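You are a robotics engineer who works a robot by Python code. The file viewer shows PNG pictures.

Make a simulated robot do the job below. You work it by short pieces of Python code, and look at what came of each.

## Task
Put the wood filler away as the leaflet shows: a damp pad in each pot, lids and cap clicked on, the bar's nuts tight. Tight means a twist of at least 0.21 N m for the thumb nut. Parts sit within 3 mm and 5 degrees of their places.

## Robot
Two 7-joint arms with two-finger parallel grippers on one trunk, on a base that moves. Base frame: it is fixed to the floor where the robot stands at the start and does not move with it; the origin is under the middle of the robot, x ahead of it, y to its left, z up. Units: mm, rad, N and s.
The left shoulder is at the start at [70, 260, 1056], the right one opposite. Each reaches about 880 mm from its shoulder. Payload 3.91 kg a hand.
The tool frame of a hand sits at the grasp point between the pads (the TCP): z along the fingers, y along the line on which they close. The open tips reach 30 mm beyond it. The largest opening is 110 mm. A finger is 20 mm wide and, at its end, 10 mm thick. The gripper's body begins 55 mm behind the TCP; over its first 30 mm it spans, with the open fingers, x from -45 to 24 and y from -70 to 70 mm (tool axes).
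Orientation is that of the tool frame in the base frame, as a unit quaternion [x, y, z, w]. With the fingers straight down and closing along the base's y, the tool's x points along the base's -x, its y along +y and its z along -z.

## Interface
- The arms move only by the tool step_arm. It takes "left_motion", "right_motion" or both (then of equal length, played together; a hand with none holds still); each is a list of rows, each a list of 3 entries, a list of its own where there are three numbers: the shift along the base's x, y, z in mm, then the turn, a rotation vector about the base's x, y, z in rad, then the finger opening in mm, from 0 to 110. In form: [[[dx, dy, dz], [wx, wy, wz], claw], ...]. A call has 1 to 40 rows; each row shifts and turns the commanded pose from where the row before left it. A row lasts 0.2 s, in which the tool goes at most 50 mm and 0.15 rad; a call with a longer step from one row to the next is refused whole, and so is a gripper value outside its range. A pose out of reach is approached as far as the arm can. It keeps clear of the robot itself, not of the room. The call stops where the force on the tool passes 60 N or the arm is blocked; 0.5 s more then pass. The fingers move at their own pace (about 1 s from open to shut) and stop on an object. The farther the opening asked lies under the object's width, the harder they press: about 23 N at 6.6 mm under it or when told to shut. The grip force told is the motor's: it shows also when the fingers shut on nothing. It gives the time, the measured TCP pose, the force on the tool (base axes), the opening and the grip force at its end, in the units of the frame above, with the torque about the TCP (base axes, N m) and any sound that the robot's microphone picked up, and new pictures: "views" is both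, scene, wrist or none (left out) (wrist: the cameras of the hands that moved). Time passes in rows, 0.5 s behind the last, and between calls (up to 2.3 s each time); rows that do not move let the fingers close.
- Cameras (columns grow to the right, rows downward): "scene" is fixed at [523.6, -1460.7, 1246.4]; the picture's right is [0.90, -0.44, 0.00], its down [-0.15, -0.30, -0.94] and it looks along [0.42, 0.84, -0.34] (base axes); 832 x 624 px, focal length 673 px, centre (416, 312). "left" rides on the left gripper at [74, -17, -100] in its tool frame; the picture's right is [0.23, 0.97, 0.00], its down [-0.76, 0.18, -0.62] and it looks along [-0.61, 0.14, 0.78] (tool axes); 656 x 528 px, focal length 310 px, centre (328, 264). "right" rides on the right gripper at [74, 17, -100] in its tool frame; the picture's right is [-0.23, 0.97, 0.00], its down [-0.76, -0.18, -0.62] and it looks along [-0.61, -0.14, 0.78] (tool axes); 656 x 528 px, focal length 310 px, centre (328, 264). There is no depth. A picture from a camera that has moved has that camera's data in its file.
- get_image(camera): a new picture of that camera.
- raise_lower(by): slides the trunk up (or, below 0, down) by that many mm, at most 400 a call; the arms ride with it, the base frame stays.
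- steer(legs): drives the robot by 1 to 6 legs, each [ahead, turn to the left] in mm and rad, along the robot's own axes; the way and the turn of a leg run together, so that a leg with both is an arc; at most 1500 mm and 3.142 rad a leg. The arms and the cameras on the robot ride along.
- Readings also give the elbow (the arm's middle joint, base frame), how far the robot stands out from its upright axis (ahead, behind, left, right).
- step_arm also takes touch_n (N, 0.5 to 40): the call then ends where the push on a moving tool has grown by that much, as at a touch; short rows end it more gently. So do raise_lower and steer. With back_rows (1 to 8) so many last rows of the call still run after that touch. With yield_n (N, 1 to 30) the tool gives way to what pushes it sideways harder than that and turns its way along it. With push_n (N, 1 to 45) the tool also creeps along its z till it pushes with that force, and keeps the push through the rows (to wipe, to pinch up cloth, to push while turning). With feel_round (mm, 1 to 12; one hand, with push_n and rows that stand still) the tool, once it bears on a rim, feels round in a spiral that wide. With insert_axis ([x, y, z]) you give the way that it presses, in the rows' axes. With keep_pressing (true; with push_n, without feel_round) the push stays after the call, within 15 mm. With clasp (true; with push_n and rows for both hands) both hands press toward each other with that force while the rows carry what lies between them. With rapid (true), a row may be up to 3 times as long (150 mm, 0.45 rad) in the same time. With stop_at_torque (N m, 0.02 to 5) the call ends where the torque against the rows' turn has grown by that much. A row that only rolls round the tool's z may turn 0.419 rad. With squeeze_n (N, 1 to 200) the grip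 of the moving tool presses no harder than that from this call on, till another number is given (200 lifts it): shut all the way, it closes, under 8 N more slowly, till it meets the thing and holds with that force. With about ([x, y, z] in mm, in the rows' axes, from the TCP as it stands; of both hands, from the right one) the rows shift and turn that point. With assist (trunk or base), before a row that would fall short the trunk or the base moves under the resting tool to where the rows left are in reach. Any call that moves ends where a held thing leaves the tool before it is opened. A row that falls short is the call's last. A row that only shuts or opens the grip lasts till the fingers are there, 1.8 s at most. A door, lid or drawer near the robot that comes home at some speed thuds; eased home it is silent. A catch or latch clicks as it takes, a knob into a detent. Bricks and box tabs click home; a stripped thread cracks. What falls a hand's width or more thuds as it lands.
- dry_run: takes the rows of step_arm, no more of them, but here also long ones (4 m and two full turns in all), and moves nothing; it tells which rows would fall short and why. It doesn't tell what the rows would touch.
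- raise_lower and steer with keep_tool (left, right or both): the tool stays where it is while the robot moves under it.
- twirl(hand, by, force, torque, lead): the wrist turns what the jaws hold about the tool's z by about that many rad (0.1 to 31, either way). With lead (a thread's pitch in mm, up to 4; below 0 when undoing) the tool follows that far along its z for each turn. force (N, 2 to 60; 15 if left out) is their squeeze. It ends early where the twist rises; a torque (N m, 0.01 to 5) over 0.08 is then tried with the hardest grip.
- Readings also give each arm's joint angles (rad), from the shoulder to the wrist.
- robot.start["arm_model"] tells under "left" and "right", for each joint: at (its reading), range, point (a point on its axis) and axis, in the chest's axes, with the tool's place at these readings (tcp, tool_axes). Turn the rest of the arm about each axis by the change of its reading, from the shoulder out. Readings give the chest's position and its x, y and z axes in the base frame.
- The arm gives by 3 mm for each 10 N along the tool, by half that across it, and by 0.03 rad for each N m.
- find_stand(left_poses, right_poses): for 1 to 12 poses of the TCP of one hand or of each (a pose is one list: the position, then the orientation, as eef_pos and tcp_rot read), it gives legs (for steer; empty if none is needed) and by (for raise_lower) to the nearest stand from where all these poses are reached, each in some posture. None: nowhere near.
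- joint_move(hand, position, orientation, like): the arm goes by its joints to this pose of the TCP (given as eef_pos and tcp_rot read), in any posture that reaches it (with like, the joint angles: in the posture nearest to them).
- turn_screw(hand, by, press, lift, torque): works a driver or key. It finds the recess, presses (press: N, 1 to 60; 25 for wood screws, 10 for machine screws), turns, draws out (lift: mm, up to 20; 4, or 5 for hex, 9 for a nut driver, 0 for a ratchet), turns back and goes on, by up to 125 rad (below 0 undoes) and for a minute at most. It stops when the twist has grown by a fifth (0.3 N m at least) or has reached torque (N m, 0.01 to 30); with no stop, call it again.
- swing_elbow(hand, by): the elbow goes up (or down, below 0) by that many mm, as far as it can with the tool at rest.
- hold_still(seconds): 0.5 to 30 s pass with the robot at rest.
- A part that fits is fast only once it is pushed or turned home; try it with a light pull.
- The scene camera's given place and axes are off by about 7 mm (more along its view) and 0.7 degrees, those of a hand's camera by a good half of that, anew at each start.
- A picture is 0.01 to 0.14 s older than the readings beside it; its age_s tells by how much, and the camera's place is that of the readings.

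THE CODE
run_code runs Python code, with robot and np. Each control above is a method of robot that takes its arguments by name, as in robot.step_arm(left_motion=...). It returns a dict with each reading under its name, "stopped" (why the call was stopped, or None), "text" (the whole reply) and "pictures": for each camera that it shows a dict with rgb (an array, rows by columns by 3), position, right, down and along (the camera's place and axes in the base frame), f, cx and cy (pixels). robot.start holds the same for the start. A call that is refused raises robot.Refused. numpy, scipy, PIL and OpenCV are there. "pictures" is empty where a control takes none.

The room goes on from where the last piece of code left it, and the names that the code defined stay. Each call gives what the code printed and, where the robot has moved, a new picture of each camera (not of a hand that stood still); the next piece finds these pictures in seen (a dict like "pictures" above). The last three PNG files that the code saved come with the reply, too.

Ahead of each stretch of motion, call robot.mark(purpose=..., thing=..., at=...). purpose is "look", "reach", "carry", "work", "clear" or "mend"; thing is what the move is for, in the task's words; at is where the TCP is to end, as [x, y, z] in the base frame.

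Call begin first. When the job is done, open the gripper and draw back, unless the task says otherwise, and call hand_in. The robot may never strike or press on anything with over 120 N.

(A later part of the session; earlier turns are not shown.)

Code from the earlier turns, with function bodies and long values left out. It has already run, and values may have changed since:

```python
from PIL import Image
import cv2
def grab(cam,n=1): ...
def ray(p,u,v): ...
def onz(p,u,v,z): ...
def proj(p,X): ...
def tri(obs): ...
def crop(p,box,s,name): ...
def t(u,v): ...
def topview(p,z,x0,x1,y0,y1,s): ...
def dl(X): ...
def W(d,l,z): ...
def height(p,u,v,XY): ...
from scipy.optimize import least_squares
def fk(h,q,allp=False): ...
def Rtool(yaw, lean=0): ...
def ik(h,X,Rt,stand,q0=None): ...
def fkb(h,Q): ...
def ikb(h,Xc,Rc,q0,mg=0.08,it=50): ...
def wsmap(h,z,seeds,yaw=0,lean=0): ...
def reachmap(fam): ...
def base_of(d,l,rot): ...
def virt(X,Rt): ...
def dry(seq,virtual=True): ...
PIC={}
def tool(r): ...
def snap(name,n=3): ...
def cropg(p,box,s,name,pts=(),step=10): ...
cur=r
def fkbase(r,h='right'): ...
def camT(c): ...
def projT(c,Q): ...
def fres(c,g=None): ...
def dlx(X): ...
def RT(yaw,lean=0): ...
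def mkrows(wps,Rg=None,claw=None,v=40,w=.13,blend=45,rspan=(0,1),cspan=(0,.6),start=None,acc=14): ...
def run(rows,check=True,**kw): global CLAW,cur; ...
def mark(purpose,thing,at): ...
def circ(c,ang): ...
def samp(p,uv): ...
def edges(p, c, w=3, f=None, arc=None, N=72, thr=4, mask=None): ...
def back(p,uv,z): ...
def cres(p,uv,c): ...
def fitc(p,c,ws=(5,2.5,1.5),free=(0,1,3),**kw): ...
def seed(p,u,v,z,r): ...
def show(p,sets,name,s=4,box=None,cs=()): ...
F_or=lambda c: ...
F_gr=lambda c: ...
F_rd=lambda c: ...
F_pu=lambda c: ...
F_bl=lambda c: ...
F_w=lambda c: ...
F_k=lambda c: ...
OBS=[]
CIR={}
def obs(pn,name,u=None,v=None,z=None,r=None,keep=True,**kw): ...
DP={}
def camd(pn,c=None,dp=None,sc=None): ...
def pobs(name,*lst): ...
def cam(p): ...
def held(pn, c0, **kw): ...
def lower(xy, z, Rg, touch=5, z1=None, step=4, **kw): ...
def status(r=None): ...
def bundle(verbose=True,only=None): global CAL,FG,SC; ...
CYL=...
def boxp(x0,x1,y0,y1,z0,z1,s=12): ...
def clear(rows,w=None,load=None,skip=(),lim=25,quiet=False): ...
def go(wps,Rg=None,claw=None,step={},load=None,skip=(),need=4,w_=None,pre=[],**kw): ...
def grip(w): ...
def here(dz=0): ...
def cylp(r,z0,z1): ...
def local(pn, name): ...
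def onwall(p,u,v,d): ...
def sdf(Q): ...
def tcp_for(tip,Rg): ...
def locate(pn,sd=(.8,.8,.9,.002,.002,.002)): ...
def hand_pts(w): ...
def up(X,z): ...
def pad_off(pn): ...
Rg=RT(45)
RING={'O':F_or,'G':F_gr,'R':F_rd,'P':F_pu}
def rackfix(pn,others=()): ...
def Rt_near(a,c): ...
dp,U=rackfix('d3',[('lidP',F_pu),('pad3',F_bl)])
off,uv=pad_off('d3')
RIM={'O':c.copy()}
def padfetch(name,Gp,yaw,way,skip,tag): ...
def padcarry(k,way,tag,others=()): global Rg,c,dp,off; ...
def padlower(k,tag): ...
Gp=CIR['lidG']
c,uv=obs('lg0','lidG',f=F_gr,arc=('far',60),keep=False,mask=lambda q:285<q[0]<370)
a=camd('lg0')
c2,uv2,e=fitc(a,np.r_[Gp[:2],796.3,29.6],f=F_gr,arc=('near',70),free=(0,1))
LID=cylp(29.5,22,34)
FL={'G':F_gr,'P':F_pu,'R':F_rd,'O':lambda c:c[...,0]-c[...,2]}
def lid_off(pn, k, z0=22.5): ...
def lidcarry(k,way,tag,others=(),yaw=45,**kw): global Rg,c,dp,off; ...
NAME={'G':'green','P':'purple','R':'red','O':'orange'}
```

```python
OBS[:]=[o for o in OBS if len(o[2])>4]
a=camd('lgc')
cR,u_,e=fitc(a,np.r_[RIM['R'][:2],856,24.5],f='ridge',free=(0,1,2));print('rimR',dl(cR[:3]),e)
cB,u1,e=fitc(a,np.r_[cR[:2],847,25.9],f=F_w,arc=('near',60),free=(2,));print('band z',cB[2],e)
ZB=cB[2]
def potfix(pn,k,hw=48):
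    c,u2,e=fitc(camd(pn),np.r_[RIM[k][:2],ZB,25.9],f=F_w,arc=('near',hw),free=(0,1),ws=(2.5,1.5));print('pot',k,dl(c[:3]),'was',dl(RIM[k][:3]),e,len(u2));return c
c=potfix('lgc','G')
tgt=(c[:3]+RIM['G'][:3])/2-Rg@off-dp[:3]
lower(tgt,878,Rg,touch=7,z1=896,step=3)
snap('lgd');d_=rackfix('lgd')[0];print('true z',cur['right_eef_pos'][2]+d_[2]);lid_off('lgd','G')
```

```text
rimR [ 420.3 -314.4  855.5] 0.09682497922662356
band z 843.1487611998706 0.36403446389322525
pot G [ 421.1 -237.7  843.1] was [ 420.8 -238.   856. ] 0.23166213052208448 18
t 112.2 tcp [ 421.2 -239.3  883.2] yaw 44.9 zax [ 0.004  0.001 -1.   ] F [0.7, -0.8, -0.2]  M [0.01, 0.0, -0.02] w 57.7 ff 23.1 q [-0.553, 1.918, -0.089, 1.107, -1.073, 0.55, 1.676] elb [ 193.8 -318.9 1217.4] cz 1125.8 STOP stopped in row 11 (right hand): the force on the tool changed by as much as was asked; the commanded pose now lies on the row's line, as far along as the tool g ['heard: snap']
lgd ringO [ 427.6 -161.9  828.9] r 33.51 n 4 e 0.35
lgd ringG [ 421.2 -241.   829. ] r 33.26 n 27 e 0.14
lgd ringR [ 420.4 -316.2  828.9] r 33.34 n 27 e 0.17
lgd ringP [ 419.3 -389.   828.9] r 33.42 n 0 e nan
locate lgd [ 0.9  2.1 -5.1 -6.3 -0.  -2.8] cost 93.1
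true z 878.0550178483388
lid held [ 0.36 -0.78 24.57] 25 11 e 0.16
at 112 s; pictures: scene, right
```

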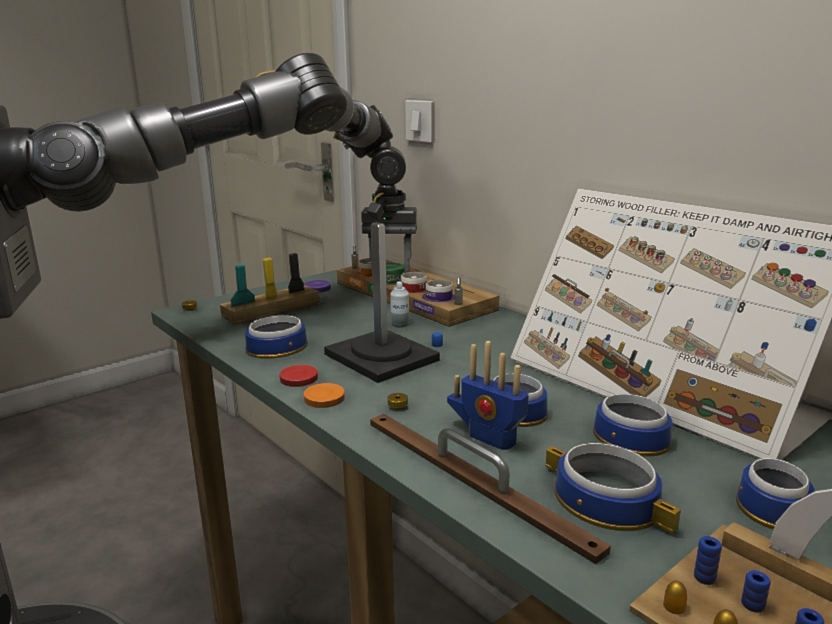

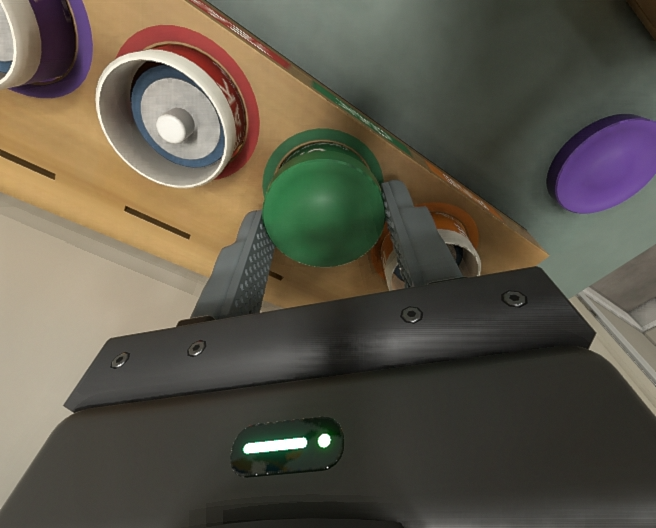

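```python
def rackfix(pn,others=(),keys='OGRP'):
    U=[];a=camd(pn,dp=np.zeros(6));DP.pop(pn,None);OBS[:]=[o for o in OBS if o[0]!=pn]
    def add(n,fn,**kw):
        try: c,uv,e=fitc(a,CIR[n],f=fn,free=(0,1),ws=(4,2,1.5),**kw)
        except Exception: return
        if len(uv)>=12 and np.linalg.norm(c[:2]-CIR[n][:2])<4 and e<.25: OBS.append((pn,n,uv));U.append(uv)
    import warnings
    with warnings.catch_warnings():
        warnings.simplefilter('ignore')
        for k in keys:
            c=CIR['ring'+k];uv=proj(a,c[:3]+Rt_near(a,c)*30)
            if 15<uv[0]<640 and 8<uv[1]<250 and not (230<uv[0]<440 and uv[1]>178): add('ring'+k,RING[k],arc=('near',65))
        for n,fn in others: add(n,fn,arc=('far',100))
    print([o[1] for o in OBS if o[0]==pn],end=' ')
    return locate(pn),U
d_=rackfix('lgd')[0];print('true z',cur['right_eef_pos'][2]+d_[2])
mark('work','green lid',here(-1))
Z=[[[0,0,0],[0,0,0],0]]
run(Z*6,check=False,push_n=20);print(cur['text'][-400:])
snap('lge');d_=rackfix('lge')[0];print('true z',cur['right_eef_pos'][2]+d_[2]);o_,_=lid_off('lge','G')
```

```text
['ringG', 'ringR'] locate lgd [-0.2  2.  -1.   0.8  0.2  0.7] cost 4.5
true z 882.2178606863796
t 113.8 tcp [ 420.2 -238.3  877.5] yaw 44.7 zax [ 0.013 -0.003 -1.   ] F [1.1, -1.0, 13.8] [2.17, -1.37, 12.57] M [-0.06, -0.04, -0.08] w 57.2 ff 22.1 q [-0.576, 1.911, -0.077, 1.108, -1.058, 0.536, 1.688] elb [ 195.4 -317.7 1212.2] cz 1124.1  
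0.077, 1.108, -1.058, 0.536, 1.688]
right_elbow: [881.2, -342.2, 1212.2]
right joints allow a turn about the tool's z of: [1.571, -5.934]
trunk travel left (down, up): [-635.0, 305.0]
robot x, y, heading: [238.0, -382.9, 1.381]
stands out: [570.0, 284.0, 326.0, 847.0]
chest position: [242.1, -384.5, 1124.1]
chest axes: [[0.1912, 0.9816, 0.0009], [-0.9816, 0.1912, -0.0014], [-0.0015, -0.0006, 1.0]]
['ringG', 'ringR', 'ringP'] locate lge [ 0.5  1.4 -0.7  0.5 -0.1  1.1] cost 3.0
true z 876.8151695776244
lid held [ 0.62 -0.51 18.68] 25 11 e 0.18
at 114 s; pictures: scene, right
```

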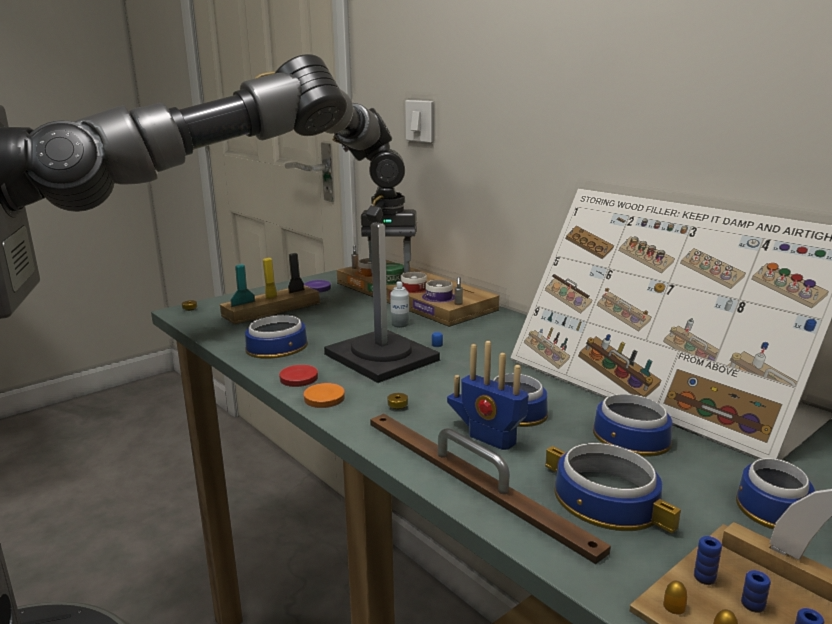

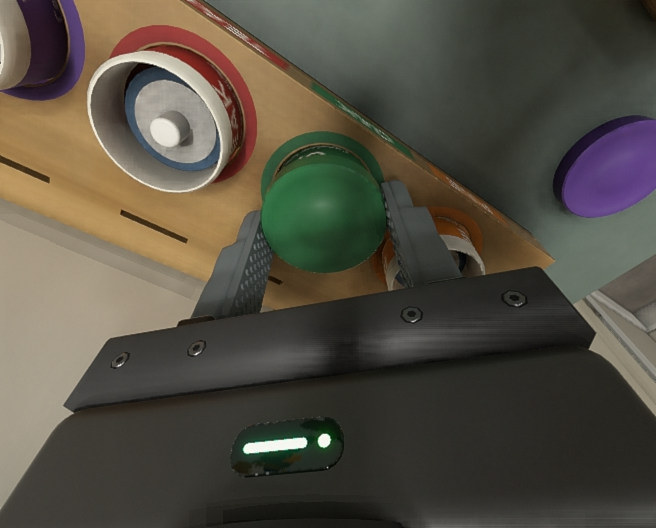

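```python
CYL['potG']=(421,-238,29.5,858)
Gp=CIR['lidP']
mark('clear','green lid',here(45));grip(74)
mark('reach','purple lid',up(Gp,829.8))
go([here(60),up(Gp,935),up(Gp,860)],RT(45),skip=['potG'],v=35,blend=30)
def lidsee(pn,k,c0):
    p=camd(pn);c=np.r_[c0[:2],806.9,29.35]
    for w in (9,5,2.5,1.5):
        u1=edges(p,c,w,f=FL[k],arc=('far',62),thr=2);u2=edges(p,c+[0,0,-10.5,.2],w,f=FL[k],arc=('near',65),thr=1.2)
        s=least_squares(lambda x:np.r_[cres(p,u1,np.r_[x,29.35]),cres(p,u2,np.r_[x,29.35]+[0,0,-10.5,.2]),(x[2]-806.9)/1.],c[:3],loss='cauchy',f_scale=.4);c[:3]=s.x
    print('lid',k,dl(c[:3]),len(u1),len(u2),'e %.2f'%np.median(np.abs(s.fun)));return c
snap('lp0');c2=lidsee('lp0','P',Gp)
go([up(c2,c2[2]+22.7)],RT(45),v=15,need=-1);snap('lpa')
lidcarry('P',[here(110),W(400,-240,940)],'lp')
c=potfix('lpc','P')
```

```text
t 115.5 tcp [ 422.5 -236.4  876.2] yaw 44.9 zax [ 0.013 -0.003 -1.   ] F [-0.5, 0.2, 0.3] [-0.34, 0.32, 0.54] M [-0.01, 0.02, 0.02] w 74.6 ff 0.1 q [-0.567, 1.911, -0.08, 1.11, -1.063, 0.536, 1.684] elb [ 195.  -319.4 1213.8] cz 1125.2  
clear {('fing', 'potR'): 21, ('fing', 'potO'): 15, ('fing', 'rack'): 14} q end [-0.74  2.01  0.22  1.53 -1.01  0.34  2.18] elb [ 198.  -270.9 1228.8]
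t 117.9 tcp [326.6 -95.2 853.1] yaw 45.2 zax [-0.004 -0.001 -1.   ] F [-0.5, 0.7, 0.4]  M [-0.01, -0.01, 0.03] w 74.6 ff 0.1 q [-0.759, 2.011, 0.222, 1.527, -0.998, 0.344, 2.178] elb [ 196.  -267.4 1222.9] cz 1125.2  
lid P [329.3 -94.3 806.6] 25 25 e 0.13
clear {('fing', 'rack'): 9, ('body', 'studL'): 13, ('cam', 'black'): 14} q end [-0.85  2.01  0.24  1.51 -0.94  0.32  2.19] elb [ 202.4 -262.7 1213.7]
t 118.8 tcp [327.4 -94.2 830.8] yaw 44.7 zax [-0.006 -0.002 -1.   ] F [0.8, -0.8, 3.7]  M [-0.05, -0.15, -0.06] w 74.7 ff 0.3 q [-0.845, 2.011, 0.244, 1.503, -0.939, 0.332, 2.194] elb [ 203.2 -262.4 1213. ] cz 1125.3  
t 120.1 tcp [327.1 -94.3 830.7] yaw 44.7 zax [-0.004 -0.001 -1.   ] F [-1.1, -0.1, 1.1] [-0.09, -0.31, 0.91] M [-0.04, -0.01, 0.04] w 57.9 ff 22.7 q [-0.843, 2.011, 0.243, 1.504, -0.939, 0.33, 2.194] elb [ 203.2 -262.4 1213. ] cz 1125.2  
lid held [ 0.05 -0.4  23.59] 25 25 e 0.11
clear {('fing', 'studR'): 23, ('fing', 'potP'): 23, ('fing', 'rack'): 17, ('body', 'studL'): 20, ('cam', 'black'): 23, ('load', 'studR'): 19, ('load', 'potP'): 20} q end [ 0.07  1.84 -0.66  0.91 -1.26  0.57  1.24] elb [ 174.9 -390.3 1208.9]
t 123.3 tcp [ 421.7 -389.1  908.8] yaw 44.9 zax [-0.005  0.003 -1.   ] F [-1.0, -0.7, 0.7]  M [0.02, 0.03, 0.03] w 57.9 ff 23.2 q [0.005, 1.866, -0.693, 0.93, -1.169, 0.642, 1.299] elb [ 175.1 -384.1 1218.9] cz 1125.2  
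['ringG', 'ringP'] locate lpc [ 0.3  0.6 -0.3  0.3 -0.  -1.1] cost 1.0
lid held [ 0.22 -0.26 23.34] 25 23 e 0.20
pot P [ 420.5 -389.2  843.1] was [ 420.2 -389.2  856. ] 0.22763051543747254 20
at 123 s; pictures: scene, right, a.png
```

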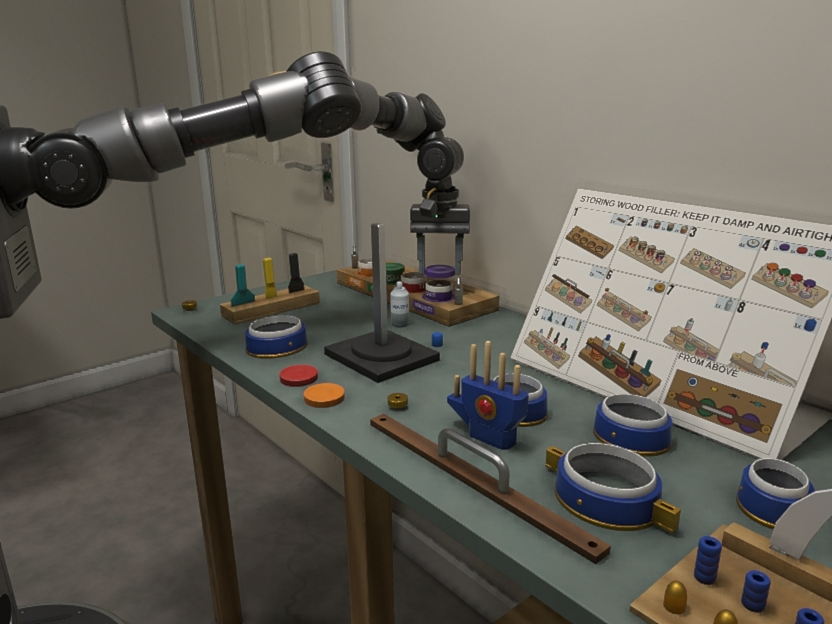

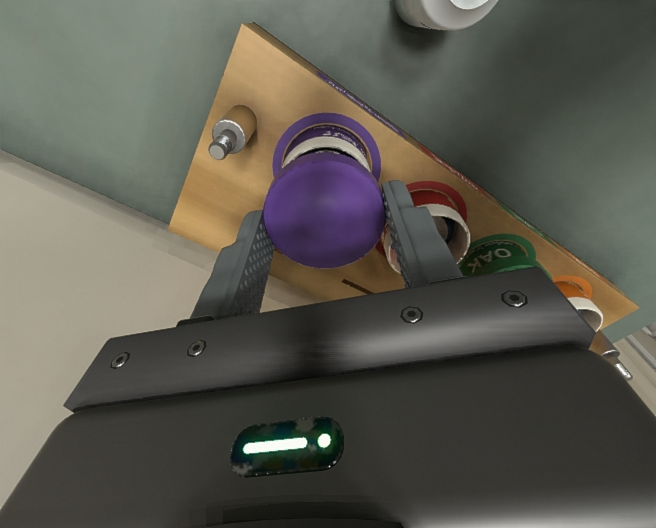

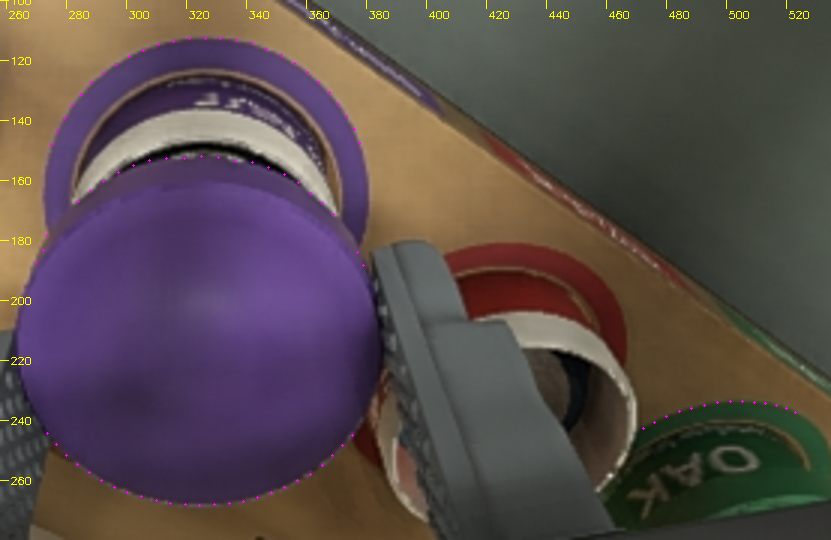

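```python
def lidpress(k,tag):
    tgt=(c[:3]+RIM[k][:3])/2-Rg@off-dp[:3]
    mark('work',NAME[k]+' lid',up(tgt,858+off[2]))
    lower(tgt,858+off[2]-5,Rg,touch=9,z1=896,step=3)
    snap(tag+'d');d_=rackfix(tag+'d')[0];o_,_=lid_off(tag+'d',k);print('lid top z',cur['right_eef_pos'][2]+d_[2]-o_[2])
lidpress('P','lp')
```

```text
t 126.3 tcp [ 419.3 -388.2  882.3] yaw 45.2 zax [ 0.005 -0.003 -1.   ] F [0.1, -0.3, 2.3]  M [0.03, 0.0, 0.0] w 57.9 ff 22.5 q [0.072, 1.82, -0.735, 0.951, -1.148, 0.574, 1.307] elb [ 177.1 -394.3 1200.8] cz 1125.1 STOP stopped in row 11 (right hand): the force on the tool changed by as much as was asked; the commanded pose now lies on the row's line, as far along as the tool g ['heard: snap']
['ringP'] locate lpd [ 0.4 -0.6 -0.2 -0.1 -0.2  0. ] cost 0.7
lid held [-0.43 -0.68 24.03] 25 10 e 0.12
lid top z 858.1089828431666
at 126 s; pictures: scene, right
```

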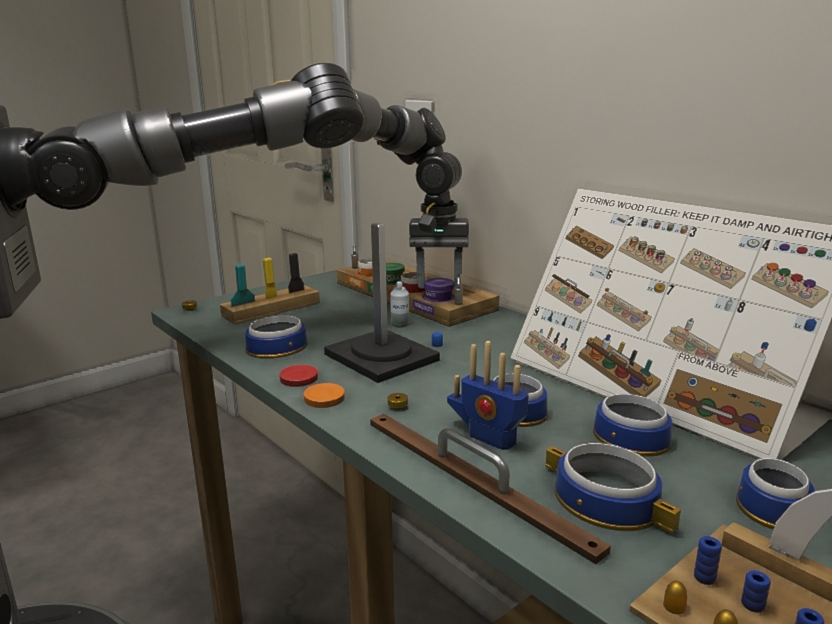

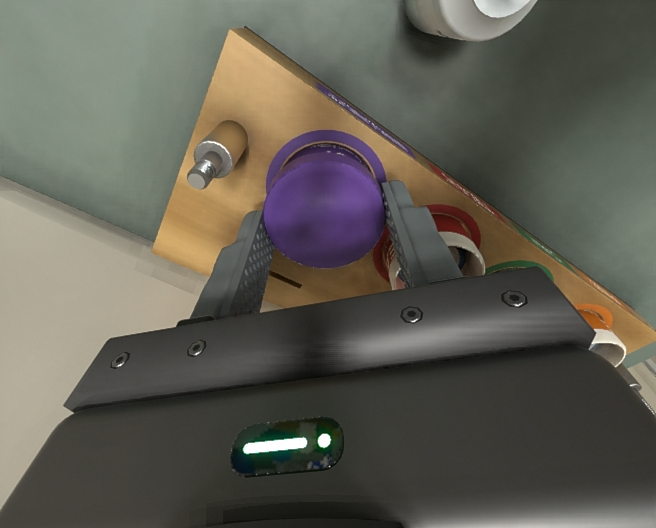

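```python
CYL['potP']=(420,-389,29.5,858)
for yw in (20,45,70):
  for zz in (925,):
    rows=mkrows([here(60),W(230,-345,940),W(75,-410,zz-25),W(49,-470,885),W(49,-470,862)],RT(yw),claw=76,blend=50)
    print(yw,len(rows),robot.dry_run(right_motion=rows+[[[0,0,-31],[0,0,0],76]])['text'][:200]);clear(rows,skip=['potP'],lim=40)
```

```text
20 15 every row is in reach
clear {('fing', 'bottle'): 30, ('fing', 'studR'): 22, ('fing', 'ring'): 21, ('fing', 'potR'): 17, ('fing', 'rack'): 30, ('body', 'post'): 34} q end [ 0.73  2.53 -1.95  2.38 -0.49 -0.05  2.02] elb [ -39.2 -536.  1335.8]
45 15 every row is in reach
clear {('fing', 'bottle'): 29, ('fing', 'studR'): 23, ('fing', 'ring'): 24, ('fing', 'potR'): 17, ('fing', 'rack'): 30, ('body', 'post'): 32} q end [ 0.74  2.53 -1.95  2.38 -0.49 -0.05  1.59] elb [ -39.3 -536.  1335.7]
70 15 every row is in reach
clear {('fing', 'bottle'): 29, ('fing', 'studR'): 23, ('fing', 'ring'): 27, ('fing', 'potR'): 18, ('fing', 'rack'): 30, ('fing', 'base'): 39, ('body', 'post'): 37} q end [ 0.74  2.53 -1.95  2.38 -0.49 -0.05  1.15] elb [ -39.4 -536.1 1335.7]
at 126 s; pictures: scene
```

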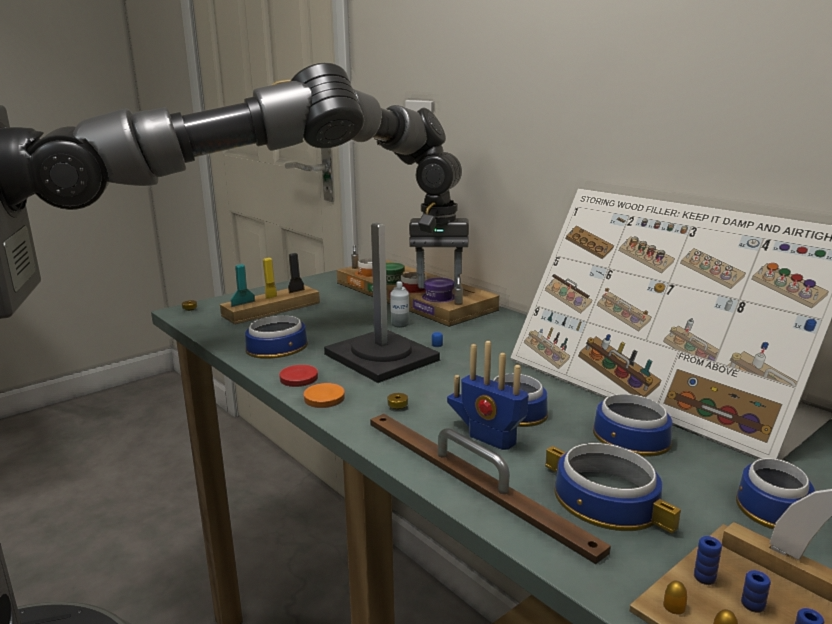

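```python
mark('clear','purple lid',here(45));grip(72)
mark('reach','red lid',W(49,-470,831))
go([here(65),W(235,-335,945),W(85,-400,910),W(49,-470,890),W(49,-470,865)],RT(55),claw=78,cspan=(.2,1),skip=['potP'],v=36,blend=50)
snap('lr0');c2=lidsee('lr0','R',W(49,-470,807))
```

```text
t 126.8 tcp [ 420.4 -389.6  879.7] yaw 45.2 zax [ 0.002 -0.001 -1.   ] F [-1.2, -0.1, 0.3] [0.06, -0.05, 1.21] M [0.01, 0.0, 0.0] w 72.0 ff 0.2 q [0.073, 1.819, -0.738, 0.951, -1.147, 0.572, 1.309] elb [ 173.  -391.4 1200.1] cz 1125.2  
clear {('fing', 'studR'): 23, ('fing', 'potR'): 18} q end [ 0.66  2.52 -1.97  2.39 -0.4  -0.04  1.41] elb [ -27.1 -521.6 1347.6]
t 131.1 tcp [  47.7 -469.9  867.7] yaw 54.9 zax [ 0.005  0.004 -1.   ] F [0.1, -0.9, -0.1]  M [-0.03, 0.02, -0.02] w 78.0 ff 0.0 q [0.445, 2.454, -2.037, 2.391, -0.122, -0.04, 1.386] elb [  11.  -476.2 1366.3] cz 1124.9  
lid R [  49.7 -466.4  806.5] 25 27 e 0.11
at 131 s; pictures: scene, right
```

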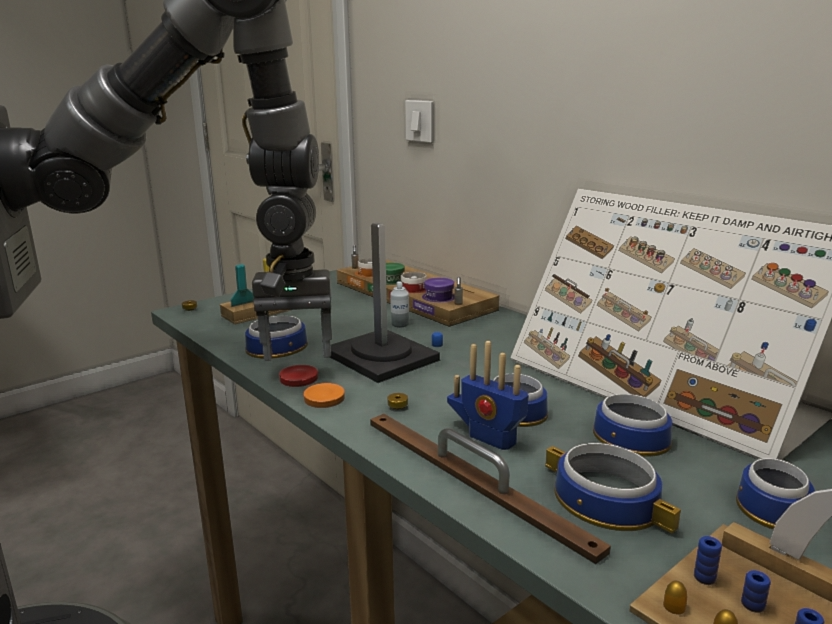

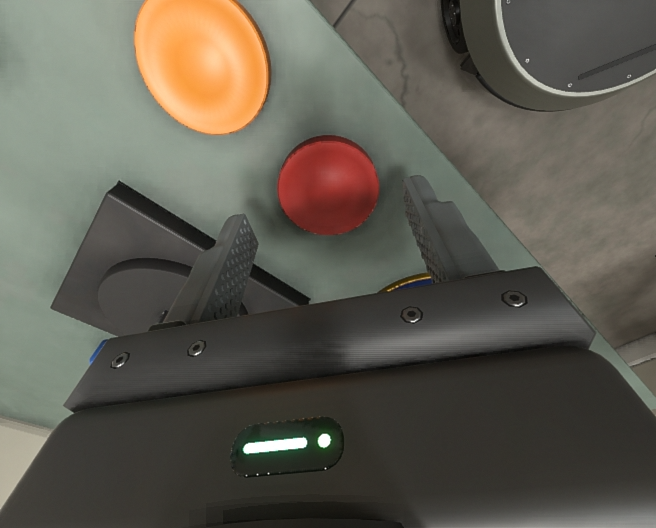

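```python
cO=lidsee('lr0','O',onz(camd('lr0'),202,62,807))
go([up(c2,c2[2]+24.3)],RT(55),v=15,need=-1);snap('lra')
lidcarry('R',[here(62),W(90,-400,910),W(235,-325,935)],'lr')
c=potfix('lrc','R')
```

```text
lid O [  42.8 -551.5  803.3] 25 17 e 0.25
clear {} q end [ 0.51  2.34 -2.09  2.36 -0.12 -0.13  1.39] elb [  37.8 -492.2 1330.4]
t 132.2 tcp [  49.7 -466.9  830.3] yaw 55.3 zax [ 0.001 -0.004 -1.   ] F [-0.5, -0.7, 1.0]  M [0.0, 0.03, 0.02] w 77.6 ff 0.1 q [0.506, 2.339, -2.086, 2.361, -0.115, -0.134, 1.393] elb [  38.9 -492.3 1332.2] cz 1124.9  
t 133.4 tcp [  50.5 -466.5  831. ] yaw 55.3 zax [ 0.003 -0.003 -1.   ] F [-1.5, 0.3, 2.4] [-0.24, -0.16, 2.61] M [-0.04, -0.06, -0.01] w 58.0 ff 22.3 q [0.506, 2.342, -2.084, 2.361, -0.115, -0.133, 1.393] elb [  38.8 -493.9 1330.9] cz 1124.9  
lid held [-0.26 -0.38 24.94] 25 27 e 0.13
clear {('fing', 'potR'): 23, ('load', 'potR'): 20, ('load', 'potP'): 24} q end [-0.41  2.14 -0.87  1.27 -0.29  0.81  2.06] elb [ 172.  -307.9 1285.1]
t 136.9 tcp [ 418.7 -314.1  908.5] yaw 45.1 zax [-0.009  0.002 -1.   ] F [0.5, 0.3, 0.4]  M [0.01, -0.03, 0.03] w 58.0 ff 23.0 q [-0.405, 2.124, -0.843, 1.255, -0.335, 0.813, 2.028] elb [ 171.2 -311.3 1283.2] cz 1125.8  
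['ringR', 'ringP'] locate lrc [ 0.4  0.2 -0.2  0.2 -0.2 -0.1] cost 0.6
lid held [-0.49 -0.41 25.63] 25 21 e 0.11
pot R [ 420.3 -313.7  843.1] was [ 419.6 -314.4  856. ] 0.20298913314109612 19
at 137 s; pictures: scene, right, a.png
```

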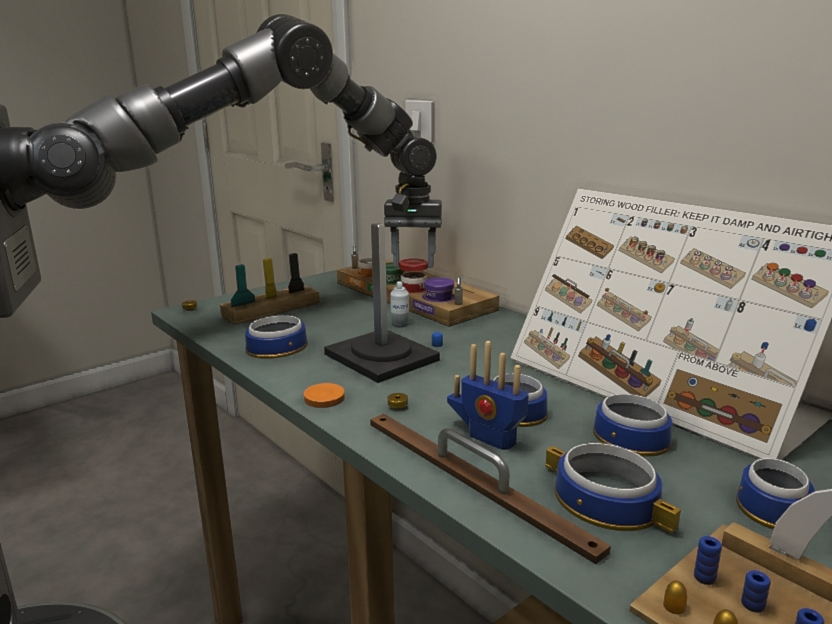

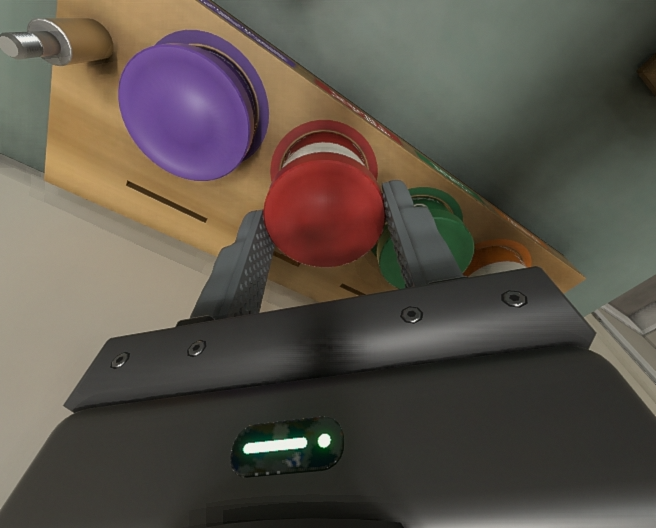

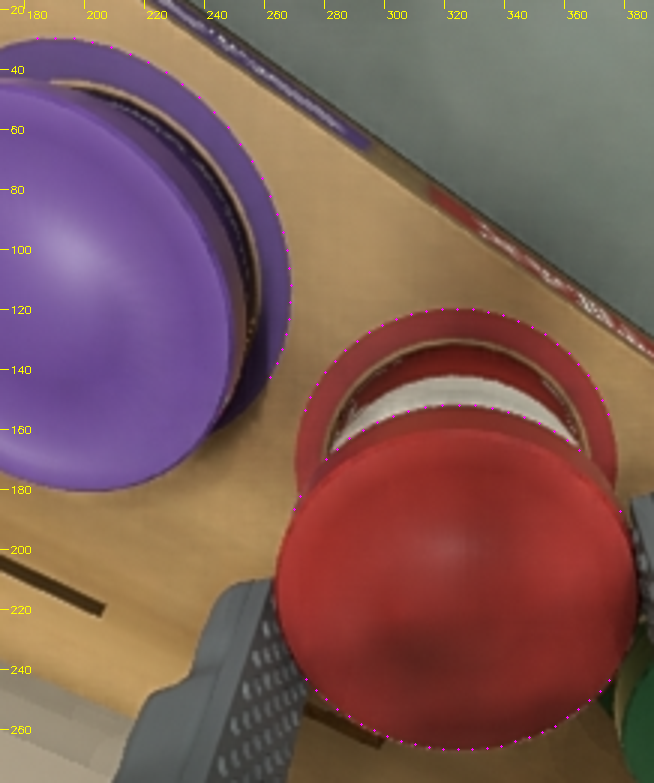

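```python
for pn in ('lgb','lgc','lpb','lpc','lrb','lrc'):
    k={'g':'G','p':'P','r':'R'}[pn[1]];o_,uv=lid_off(pn,k);m=uv[np.abs(uv[:,0]-324)<9];print(pn,np.round(m[m[:,1]<200,1].mean(),2),np.round(m[m[:,1]>200,1].mean(),2))
lidpress('R','lr')
```

```text
lid held [ 0.43 -0.45 24.11] 25 24 e 0.15
lgb 151.44 266.91
lid held [ 0.51 -0.47 24.36] 25 22 e 0.17
lgc 150.68 266.85
lid held [ 0.05 -0.4  23.59] 25 25 e 0.11
lpb 152.68 268.31
lid held [ 0.22 -0.26 23.34] 25 23 e 0.20
lpc 152.44 268.27
lid held [-0.26 -0.38 24.94] 25 27 e 0.13
lrb 152.34 267.05
lid held [-0.49 -0.41 25.63] 25 21 e 0.11
lrc 152.18 266.72
t 139.3 tcp [ 420.5 -313.8  883.8] yaw 44.6 zax [ 0.008  0.    -1.   ] F [1.2, -0.1, 7.6]  M [-0.07, -0.04, 0.01] w 58.0 ff 23.0 q [-0.452, 2.093, -0.827, 1.257, -0.288, 0.761, 2.063] elb [ 178.6 -309.9 1266.1] cz 1123.6  ['heard: snap']
['ringR', 'ringP'] locate lrd [-1.1  0.1 -0.6 -0.1  0.3  0.8] cost 1.9
lid held [ 1.3  -0.02 23.17] 25 11 e 0.19
lid top z 860.0315388811097
at 139 s; pictures: scene, right
```

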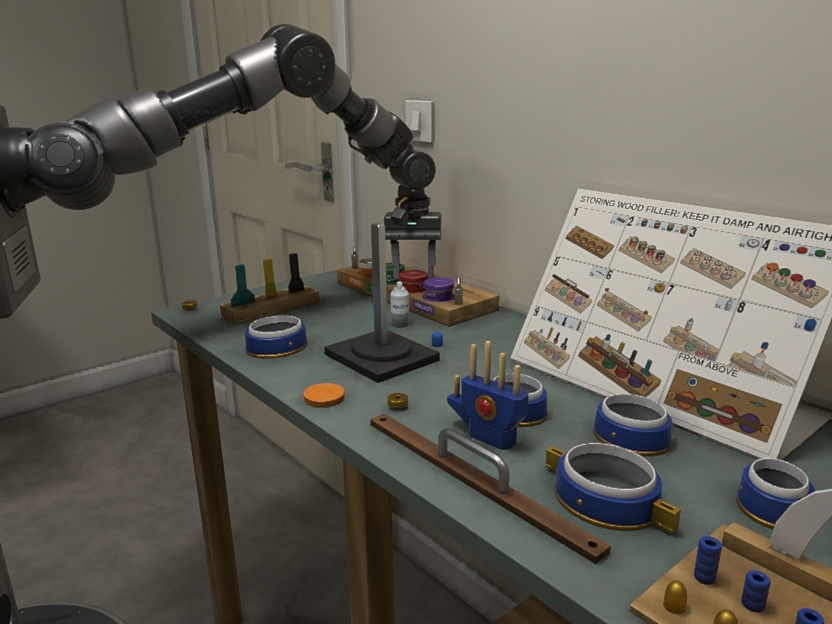

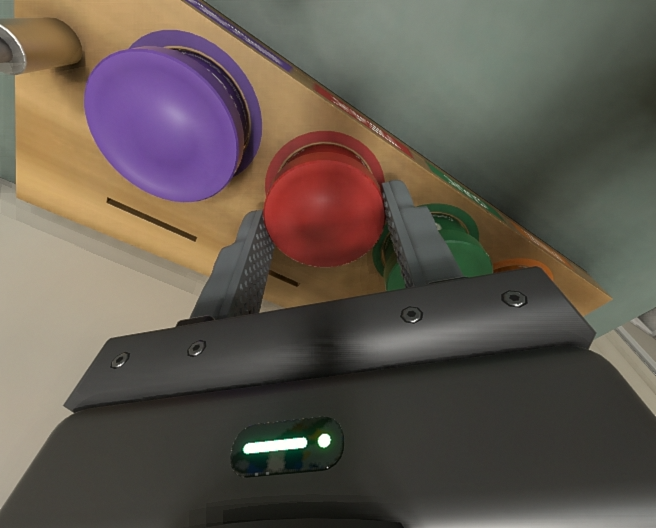

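```python
CYL['potR']=(420,-314,29.5,858)
mark('clear','red lid',here(45));grip(72)
mark('reach','orange lid',W(42,-551,831))
go([here(65),W(235,-330,940),W(80,-400,905),W(42,-551,895),W(42,-551,865)],RT(55),claw=78,cspan=(.2,1),skip=['potR'],v=36,blend=50)
snap('lo0');c2=lidsee('lo0','O',W(42,-551,807))
```

```text
t 140.7 tcp [ 420.  -314.3  883.2] yaw 44.6 zax [ 0.006 -0.    -1.   ] F [-0.1, 0.3, 1.1] [-0.15, 0.1, 0.36] M [-0.01, 0.0, 0.02] w 72.0 ff 0.0 q [-0.45, 2.094, -0.827, 1.258, -0.29, 0.761, 2.063] elb [ 178.6 -309.9 1266.1] cz 1123.9  
clear {('fing', 'potG'): 15, ('fing', 'potP'): 14} q end [ 0.58  2.51 -2.22  2.19 -0.14  0.13  1.2 ] elb [ -22.9 -510.5 1356.1]
t 144.7 tcp [  40.7 -551.2  860.4] yaw 54.9 zax [ 0.  0. -1.] F [-0.7, 0.8, 0.0]  M [0.0, -0.02, 0.02] w 78.1 ff 0.0 q [0.386, 2.361, -2.34, 2.19, 0.185, 0.112, 1.23] elb [  35.  -472.6 1354.3] cz 1124.0  
lid O [  41.5 -550.1  806.5] 25 25 e 0.14
at 145 s; pictures: scene, right
```

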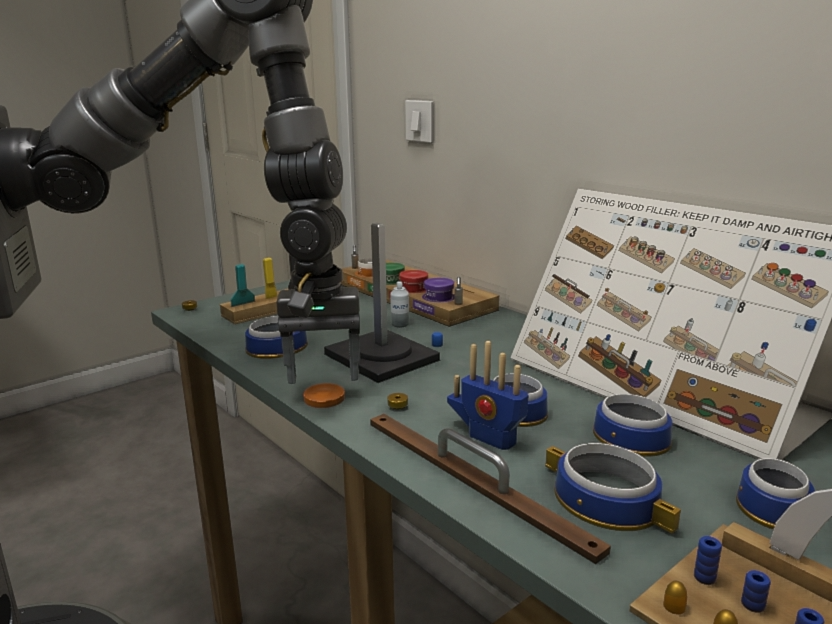

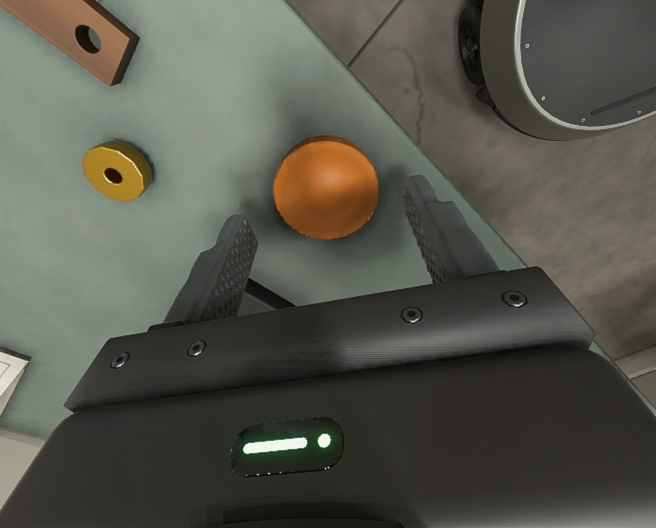

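```python
go([up(c2,c2[2]+24.3)],RT(55),v=15,need=-1);snap('loa')
lidcarry('O',[here(62),W(80,-400,910),W(290,-270,945)],'lo')
c=potfix('loc','O')
```

```text
clear {} q end [ 0.45  2.29 -2.38  2.16  0.19  0.05  1.24] elb [  48.4 -486.4 1324.3]
t 145.8 tcp [  40.6 -550.2  830.9] yaw 54.9 zax [ 0.001 -0.002 -1.   ] F [0.4, 0.0, 0.3]  M [0.01, 0.01, -0.01] w 78.1 ff 0.1 q [0.456, 2.293, -2.381, 2.168, 0.185, 0.049, 1.237] elb [  46.9 -487.5 1325.6] cz 1124.0  
t 147.0 tcp [  41.6 -548.4  831. ] yaw 54.9 zax [ 0.001 -0.002 -1.   ] F [0.2, 0.4, 0.2] [-0.01, 0.12, -0.03] M [0.03, 0.0, -0.02] w 58.1 ff 22.8 q [0.454, 2.293, -2.377, 2.169, 0.183, 0.047, 1.237] elb [  46.9 -487.5 1325.6] cz 1124.0  
lid held [-0.05 -0.41 23.74] 25 24 e 0.08
clear {('fing', 'studL'): 23, ('fing', 'potO'): 23, ('load', 'studL'): 21, ('load', 'potG'): 23, ('load', 'potO'): 20} q end [-0.77  2.33 -0.64  1.25 -0.01  0.84  2.49] elb [ 172.9 -200.4 1284.6]
t 151.3 tcp [ 421.8 -165.2  910.9] yaw 45.1 zax [-0.002  0.008 -1.   ] F [-0.2, 0.0, 0.5]  M [0.01, 0.03, 0.02] w 58.1 ff 23.2 q [-0.712, 2.271, -0.511, 1.244, -0.269, 0.827, 2.316] elb [ 176.8 -220.8 1279.6] cz 1123.5  
['ringO', 'ringG', 'ringR'] locate loc [-0.8 -1.2 -0.8 -0.4  0.1  0.1] cost 3.4
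lid held [-0.25 -0.39 24.14] 25 21 e 0.13
pot O [ 422.2 -165.   843.1] was [ 421.2 -165.1  856. ] 0.24134530890421488 20
at 151 s; pictures: scene, right, a.png
```

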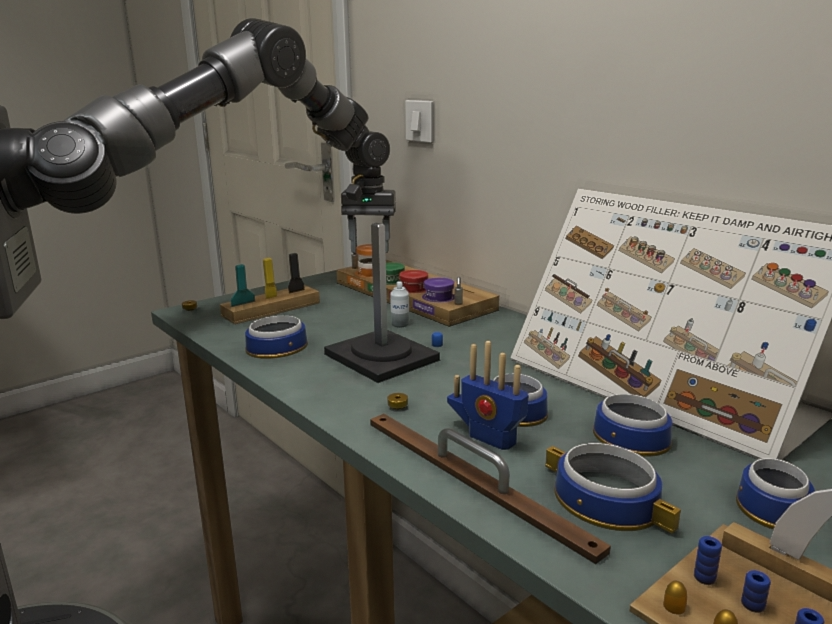

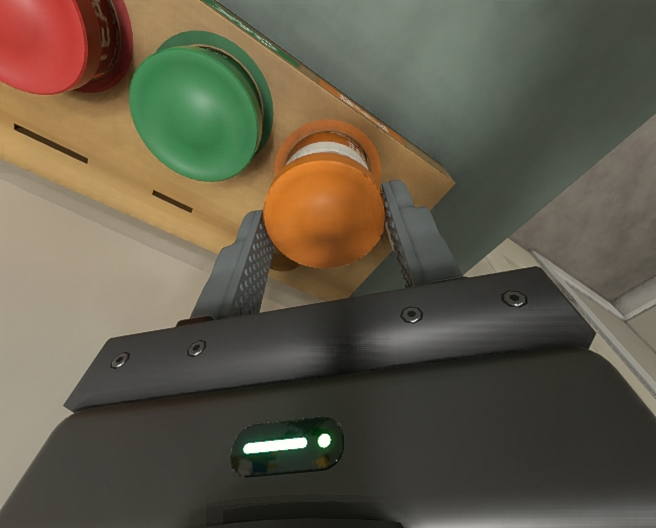

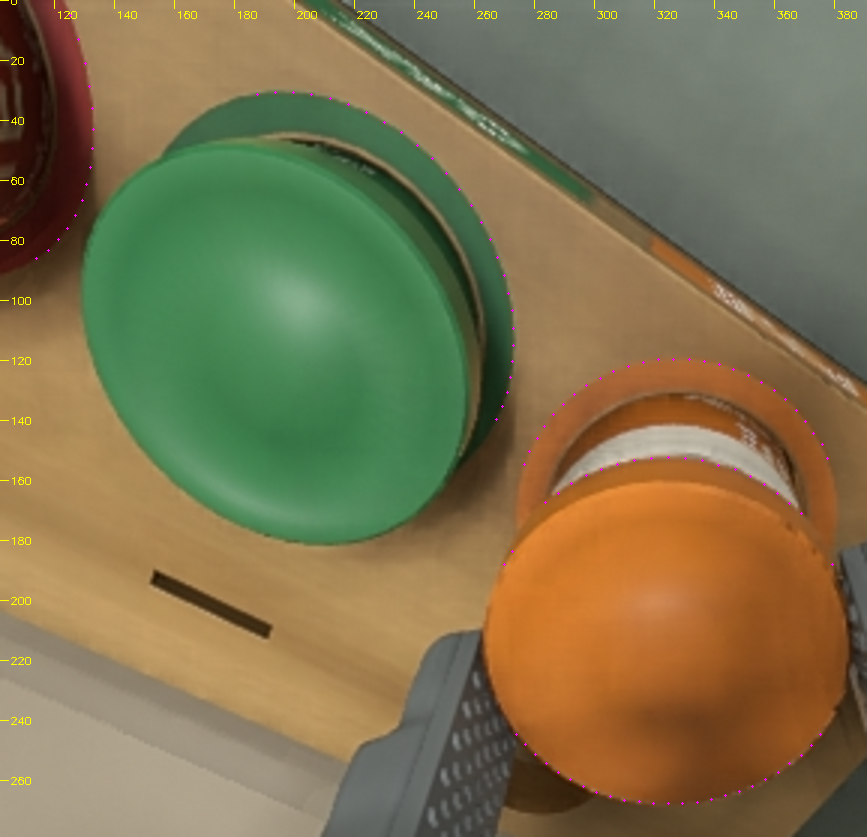

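```python
tgt=(c[:3]+RIM['O'][:3])/2-Rg@off-dp[:3]
mark('work','orange lid',up(tgt,882))
lower(tgt,875,Rg,touch=9,z1=896,step=3)
snap('lod');d_=rackfix('lod')[0];print('true tcp z',cur['right_eef_pos'][2]+d_[2])
for pn,k in (('loc','G'),('loc','R'),('lrc','P'),('lrd','P'),('lod','G')):
    c_,uv,e=fitc(camd(pn),np.r_[RIM[k][:2],858,29.35],f=FL[k],arc=('far',95),free=(0,1,2));print(pn,k,dl(c_[:3]),len(uv),round(e,2))
Sx=grab('scene',5);cropg(Sx,(330,235,510,325),8,'a.png')
```

```text
t 154.3 tcp [ 422.  -165.3  883.6] yaw 45.1 zax [ 0.006  0.002 -1.   ] F [-0.3, 0.4, 2.2]  M [0.02, -0.03, 0.0] w 58.1 ff 23.0 q [-0.791, 2.257, -0.492, 1.241, -0.206, 0.782, 2.36] elb [ 184.1 -214.5 1266.2] cz 1124.1 STOP stopped in row 12 (right hand): the force on the tool changed by as much as was asked; the commanded pose now lies on the row's line, as far along as the tool g ['heard: snap']
['ringO', 'ringG'] locate lod [-0.5  0.5 -1.   0.2  0.1  0.8] cost 2.5
true tcp z 882.5717224862595
loc G [ 421.  -238.1  859.1] 39 0.1
loc R [ 418.4 -312.8  861.1] 8 0.1
lrc P [ 419.7 -389.5  859.4] 39 0.1
lrd P [ 419.7 -389.5  859.3] 39 0.11
lod G [ 421.  -238.2  859.3] 39 0.16
at 154 s; pictures: scene, right, a.png
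```

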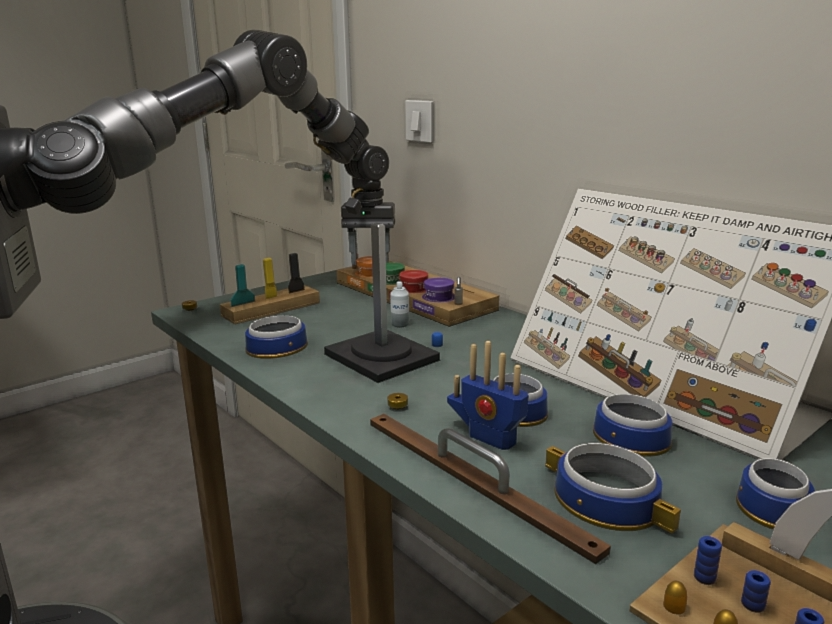

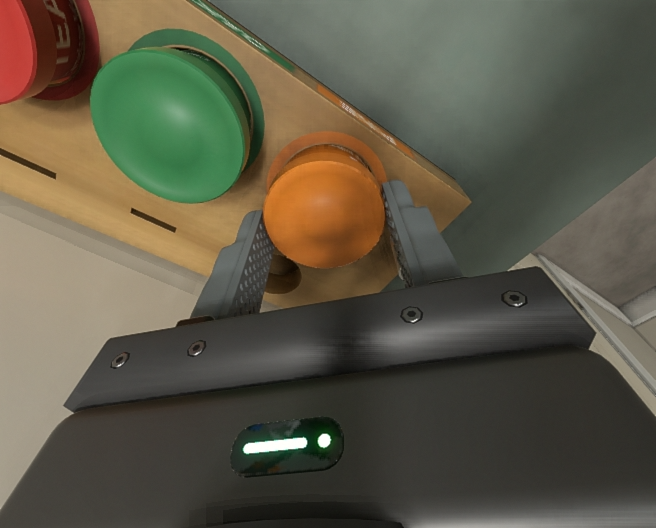

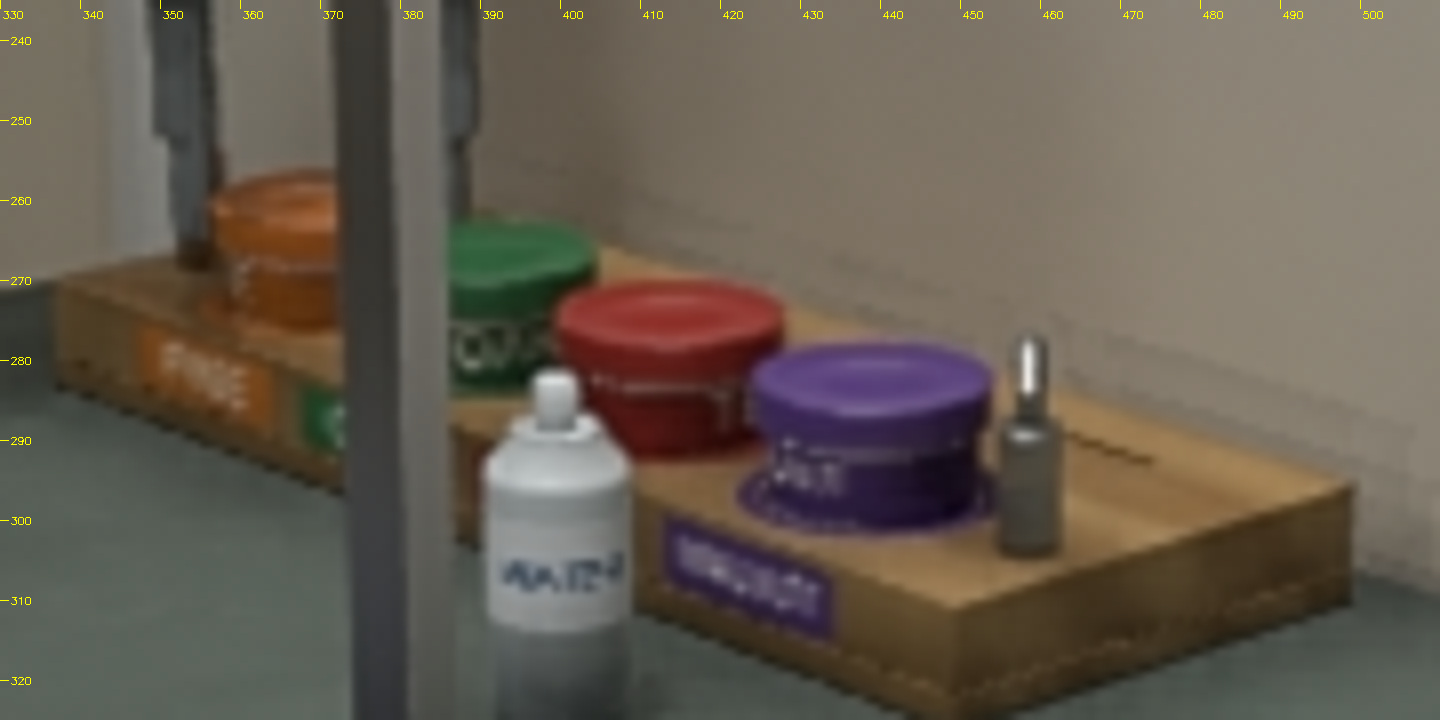

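```python
def tile(items,name,s=8,half=30,cols=3):
    ims=[]
    for it in items:
        pn,(u,v)=it[0],it[1];pts_=it[2] if len(it)>2 else ()
        box=(int(u)-half,int(v)-half,int(u)+half,int(v)+half);cropg(PIC[pn],box,s,'/tmp/t.png',pts_);im=np.array(Image.open('/tmp/t.png'));cv2.putText(im,pn,(30,im.shape[0]-8),0,.6,(0,255,255),1);ims.append(im)
    while len(ims)%cols: ims.append(np.zeros_like(ims[0]))
    Image.fromarray(np.vstack([np.hstack(ims[i:i+cols]) for i in range(0,len(ims),cols)])).save(name)
for pn in ('p5',): rackfix(pn)
tile([(pn,proj(camd(pn),W(419,-444,870))) for pn in ('hd','lpd','lpc','p4','p5','p1')],'a.png')
tile([('d3',(403,243)),('g1',(142,308)),('a0',(76,160)),('lo0',(95,45)),('lo0',(117,171)),('loa',(78,190))],'b.png')
Image.fromarray(np.hstack([PIC['loa']['rgb'],PIC['d1']['rgb']])).save('c.png')
```

```text
['ringP'] locate p5 [-0.5 -0.6 -0.7 -0.1  0.  -0. ] cost 1.1
at 154 s; pictures: t.png, b.png, c.png
```

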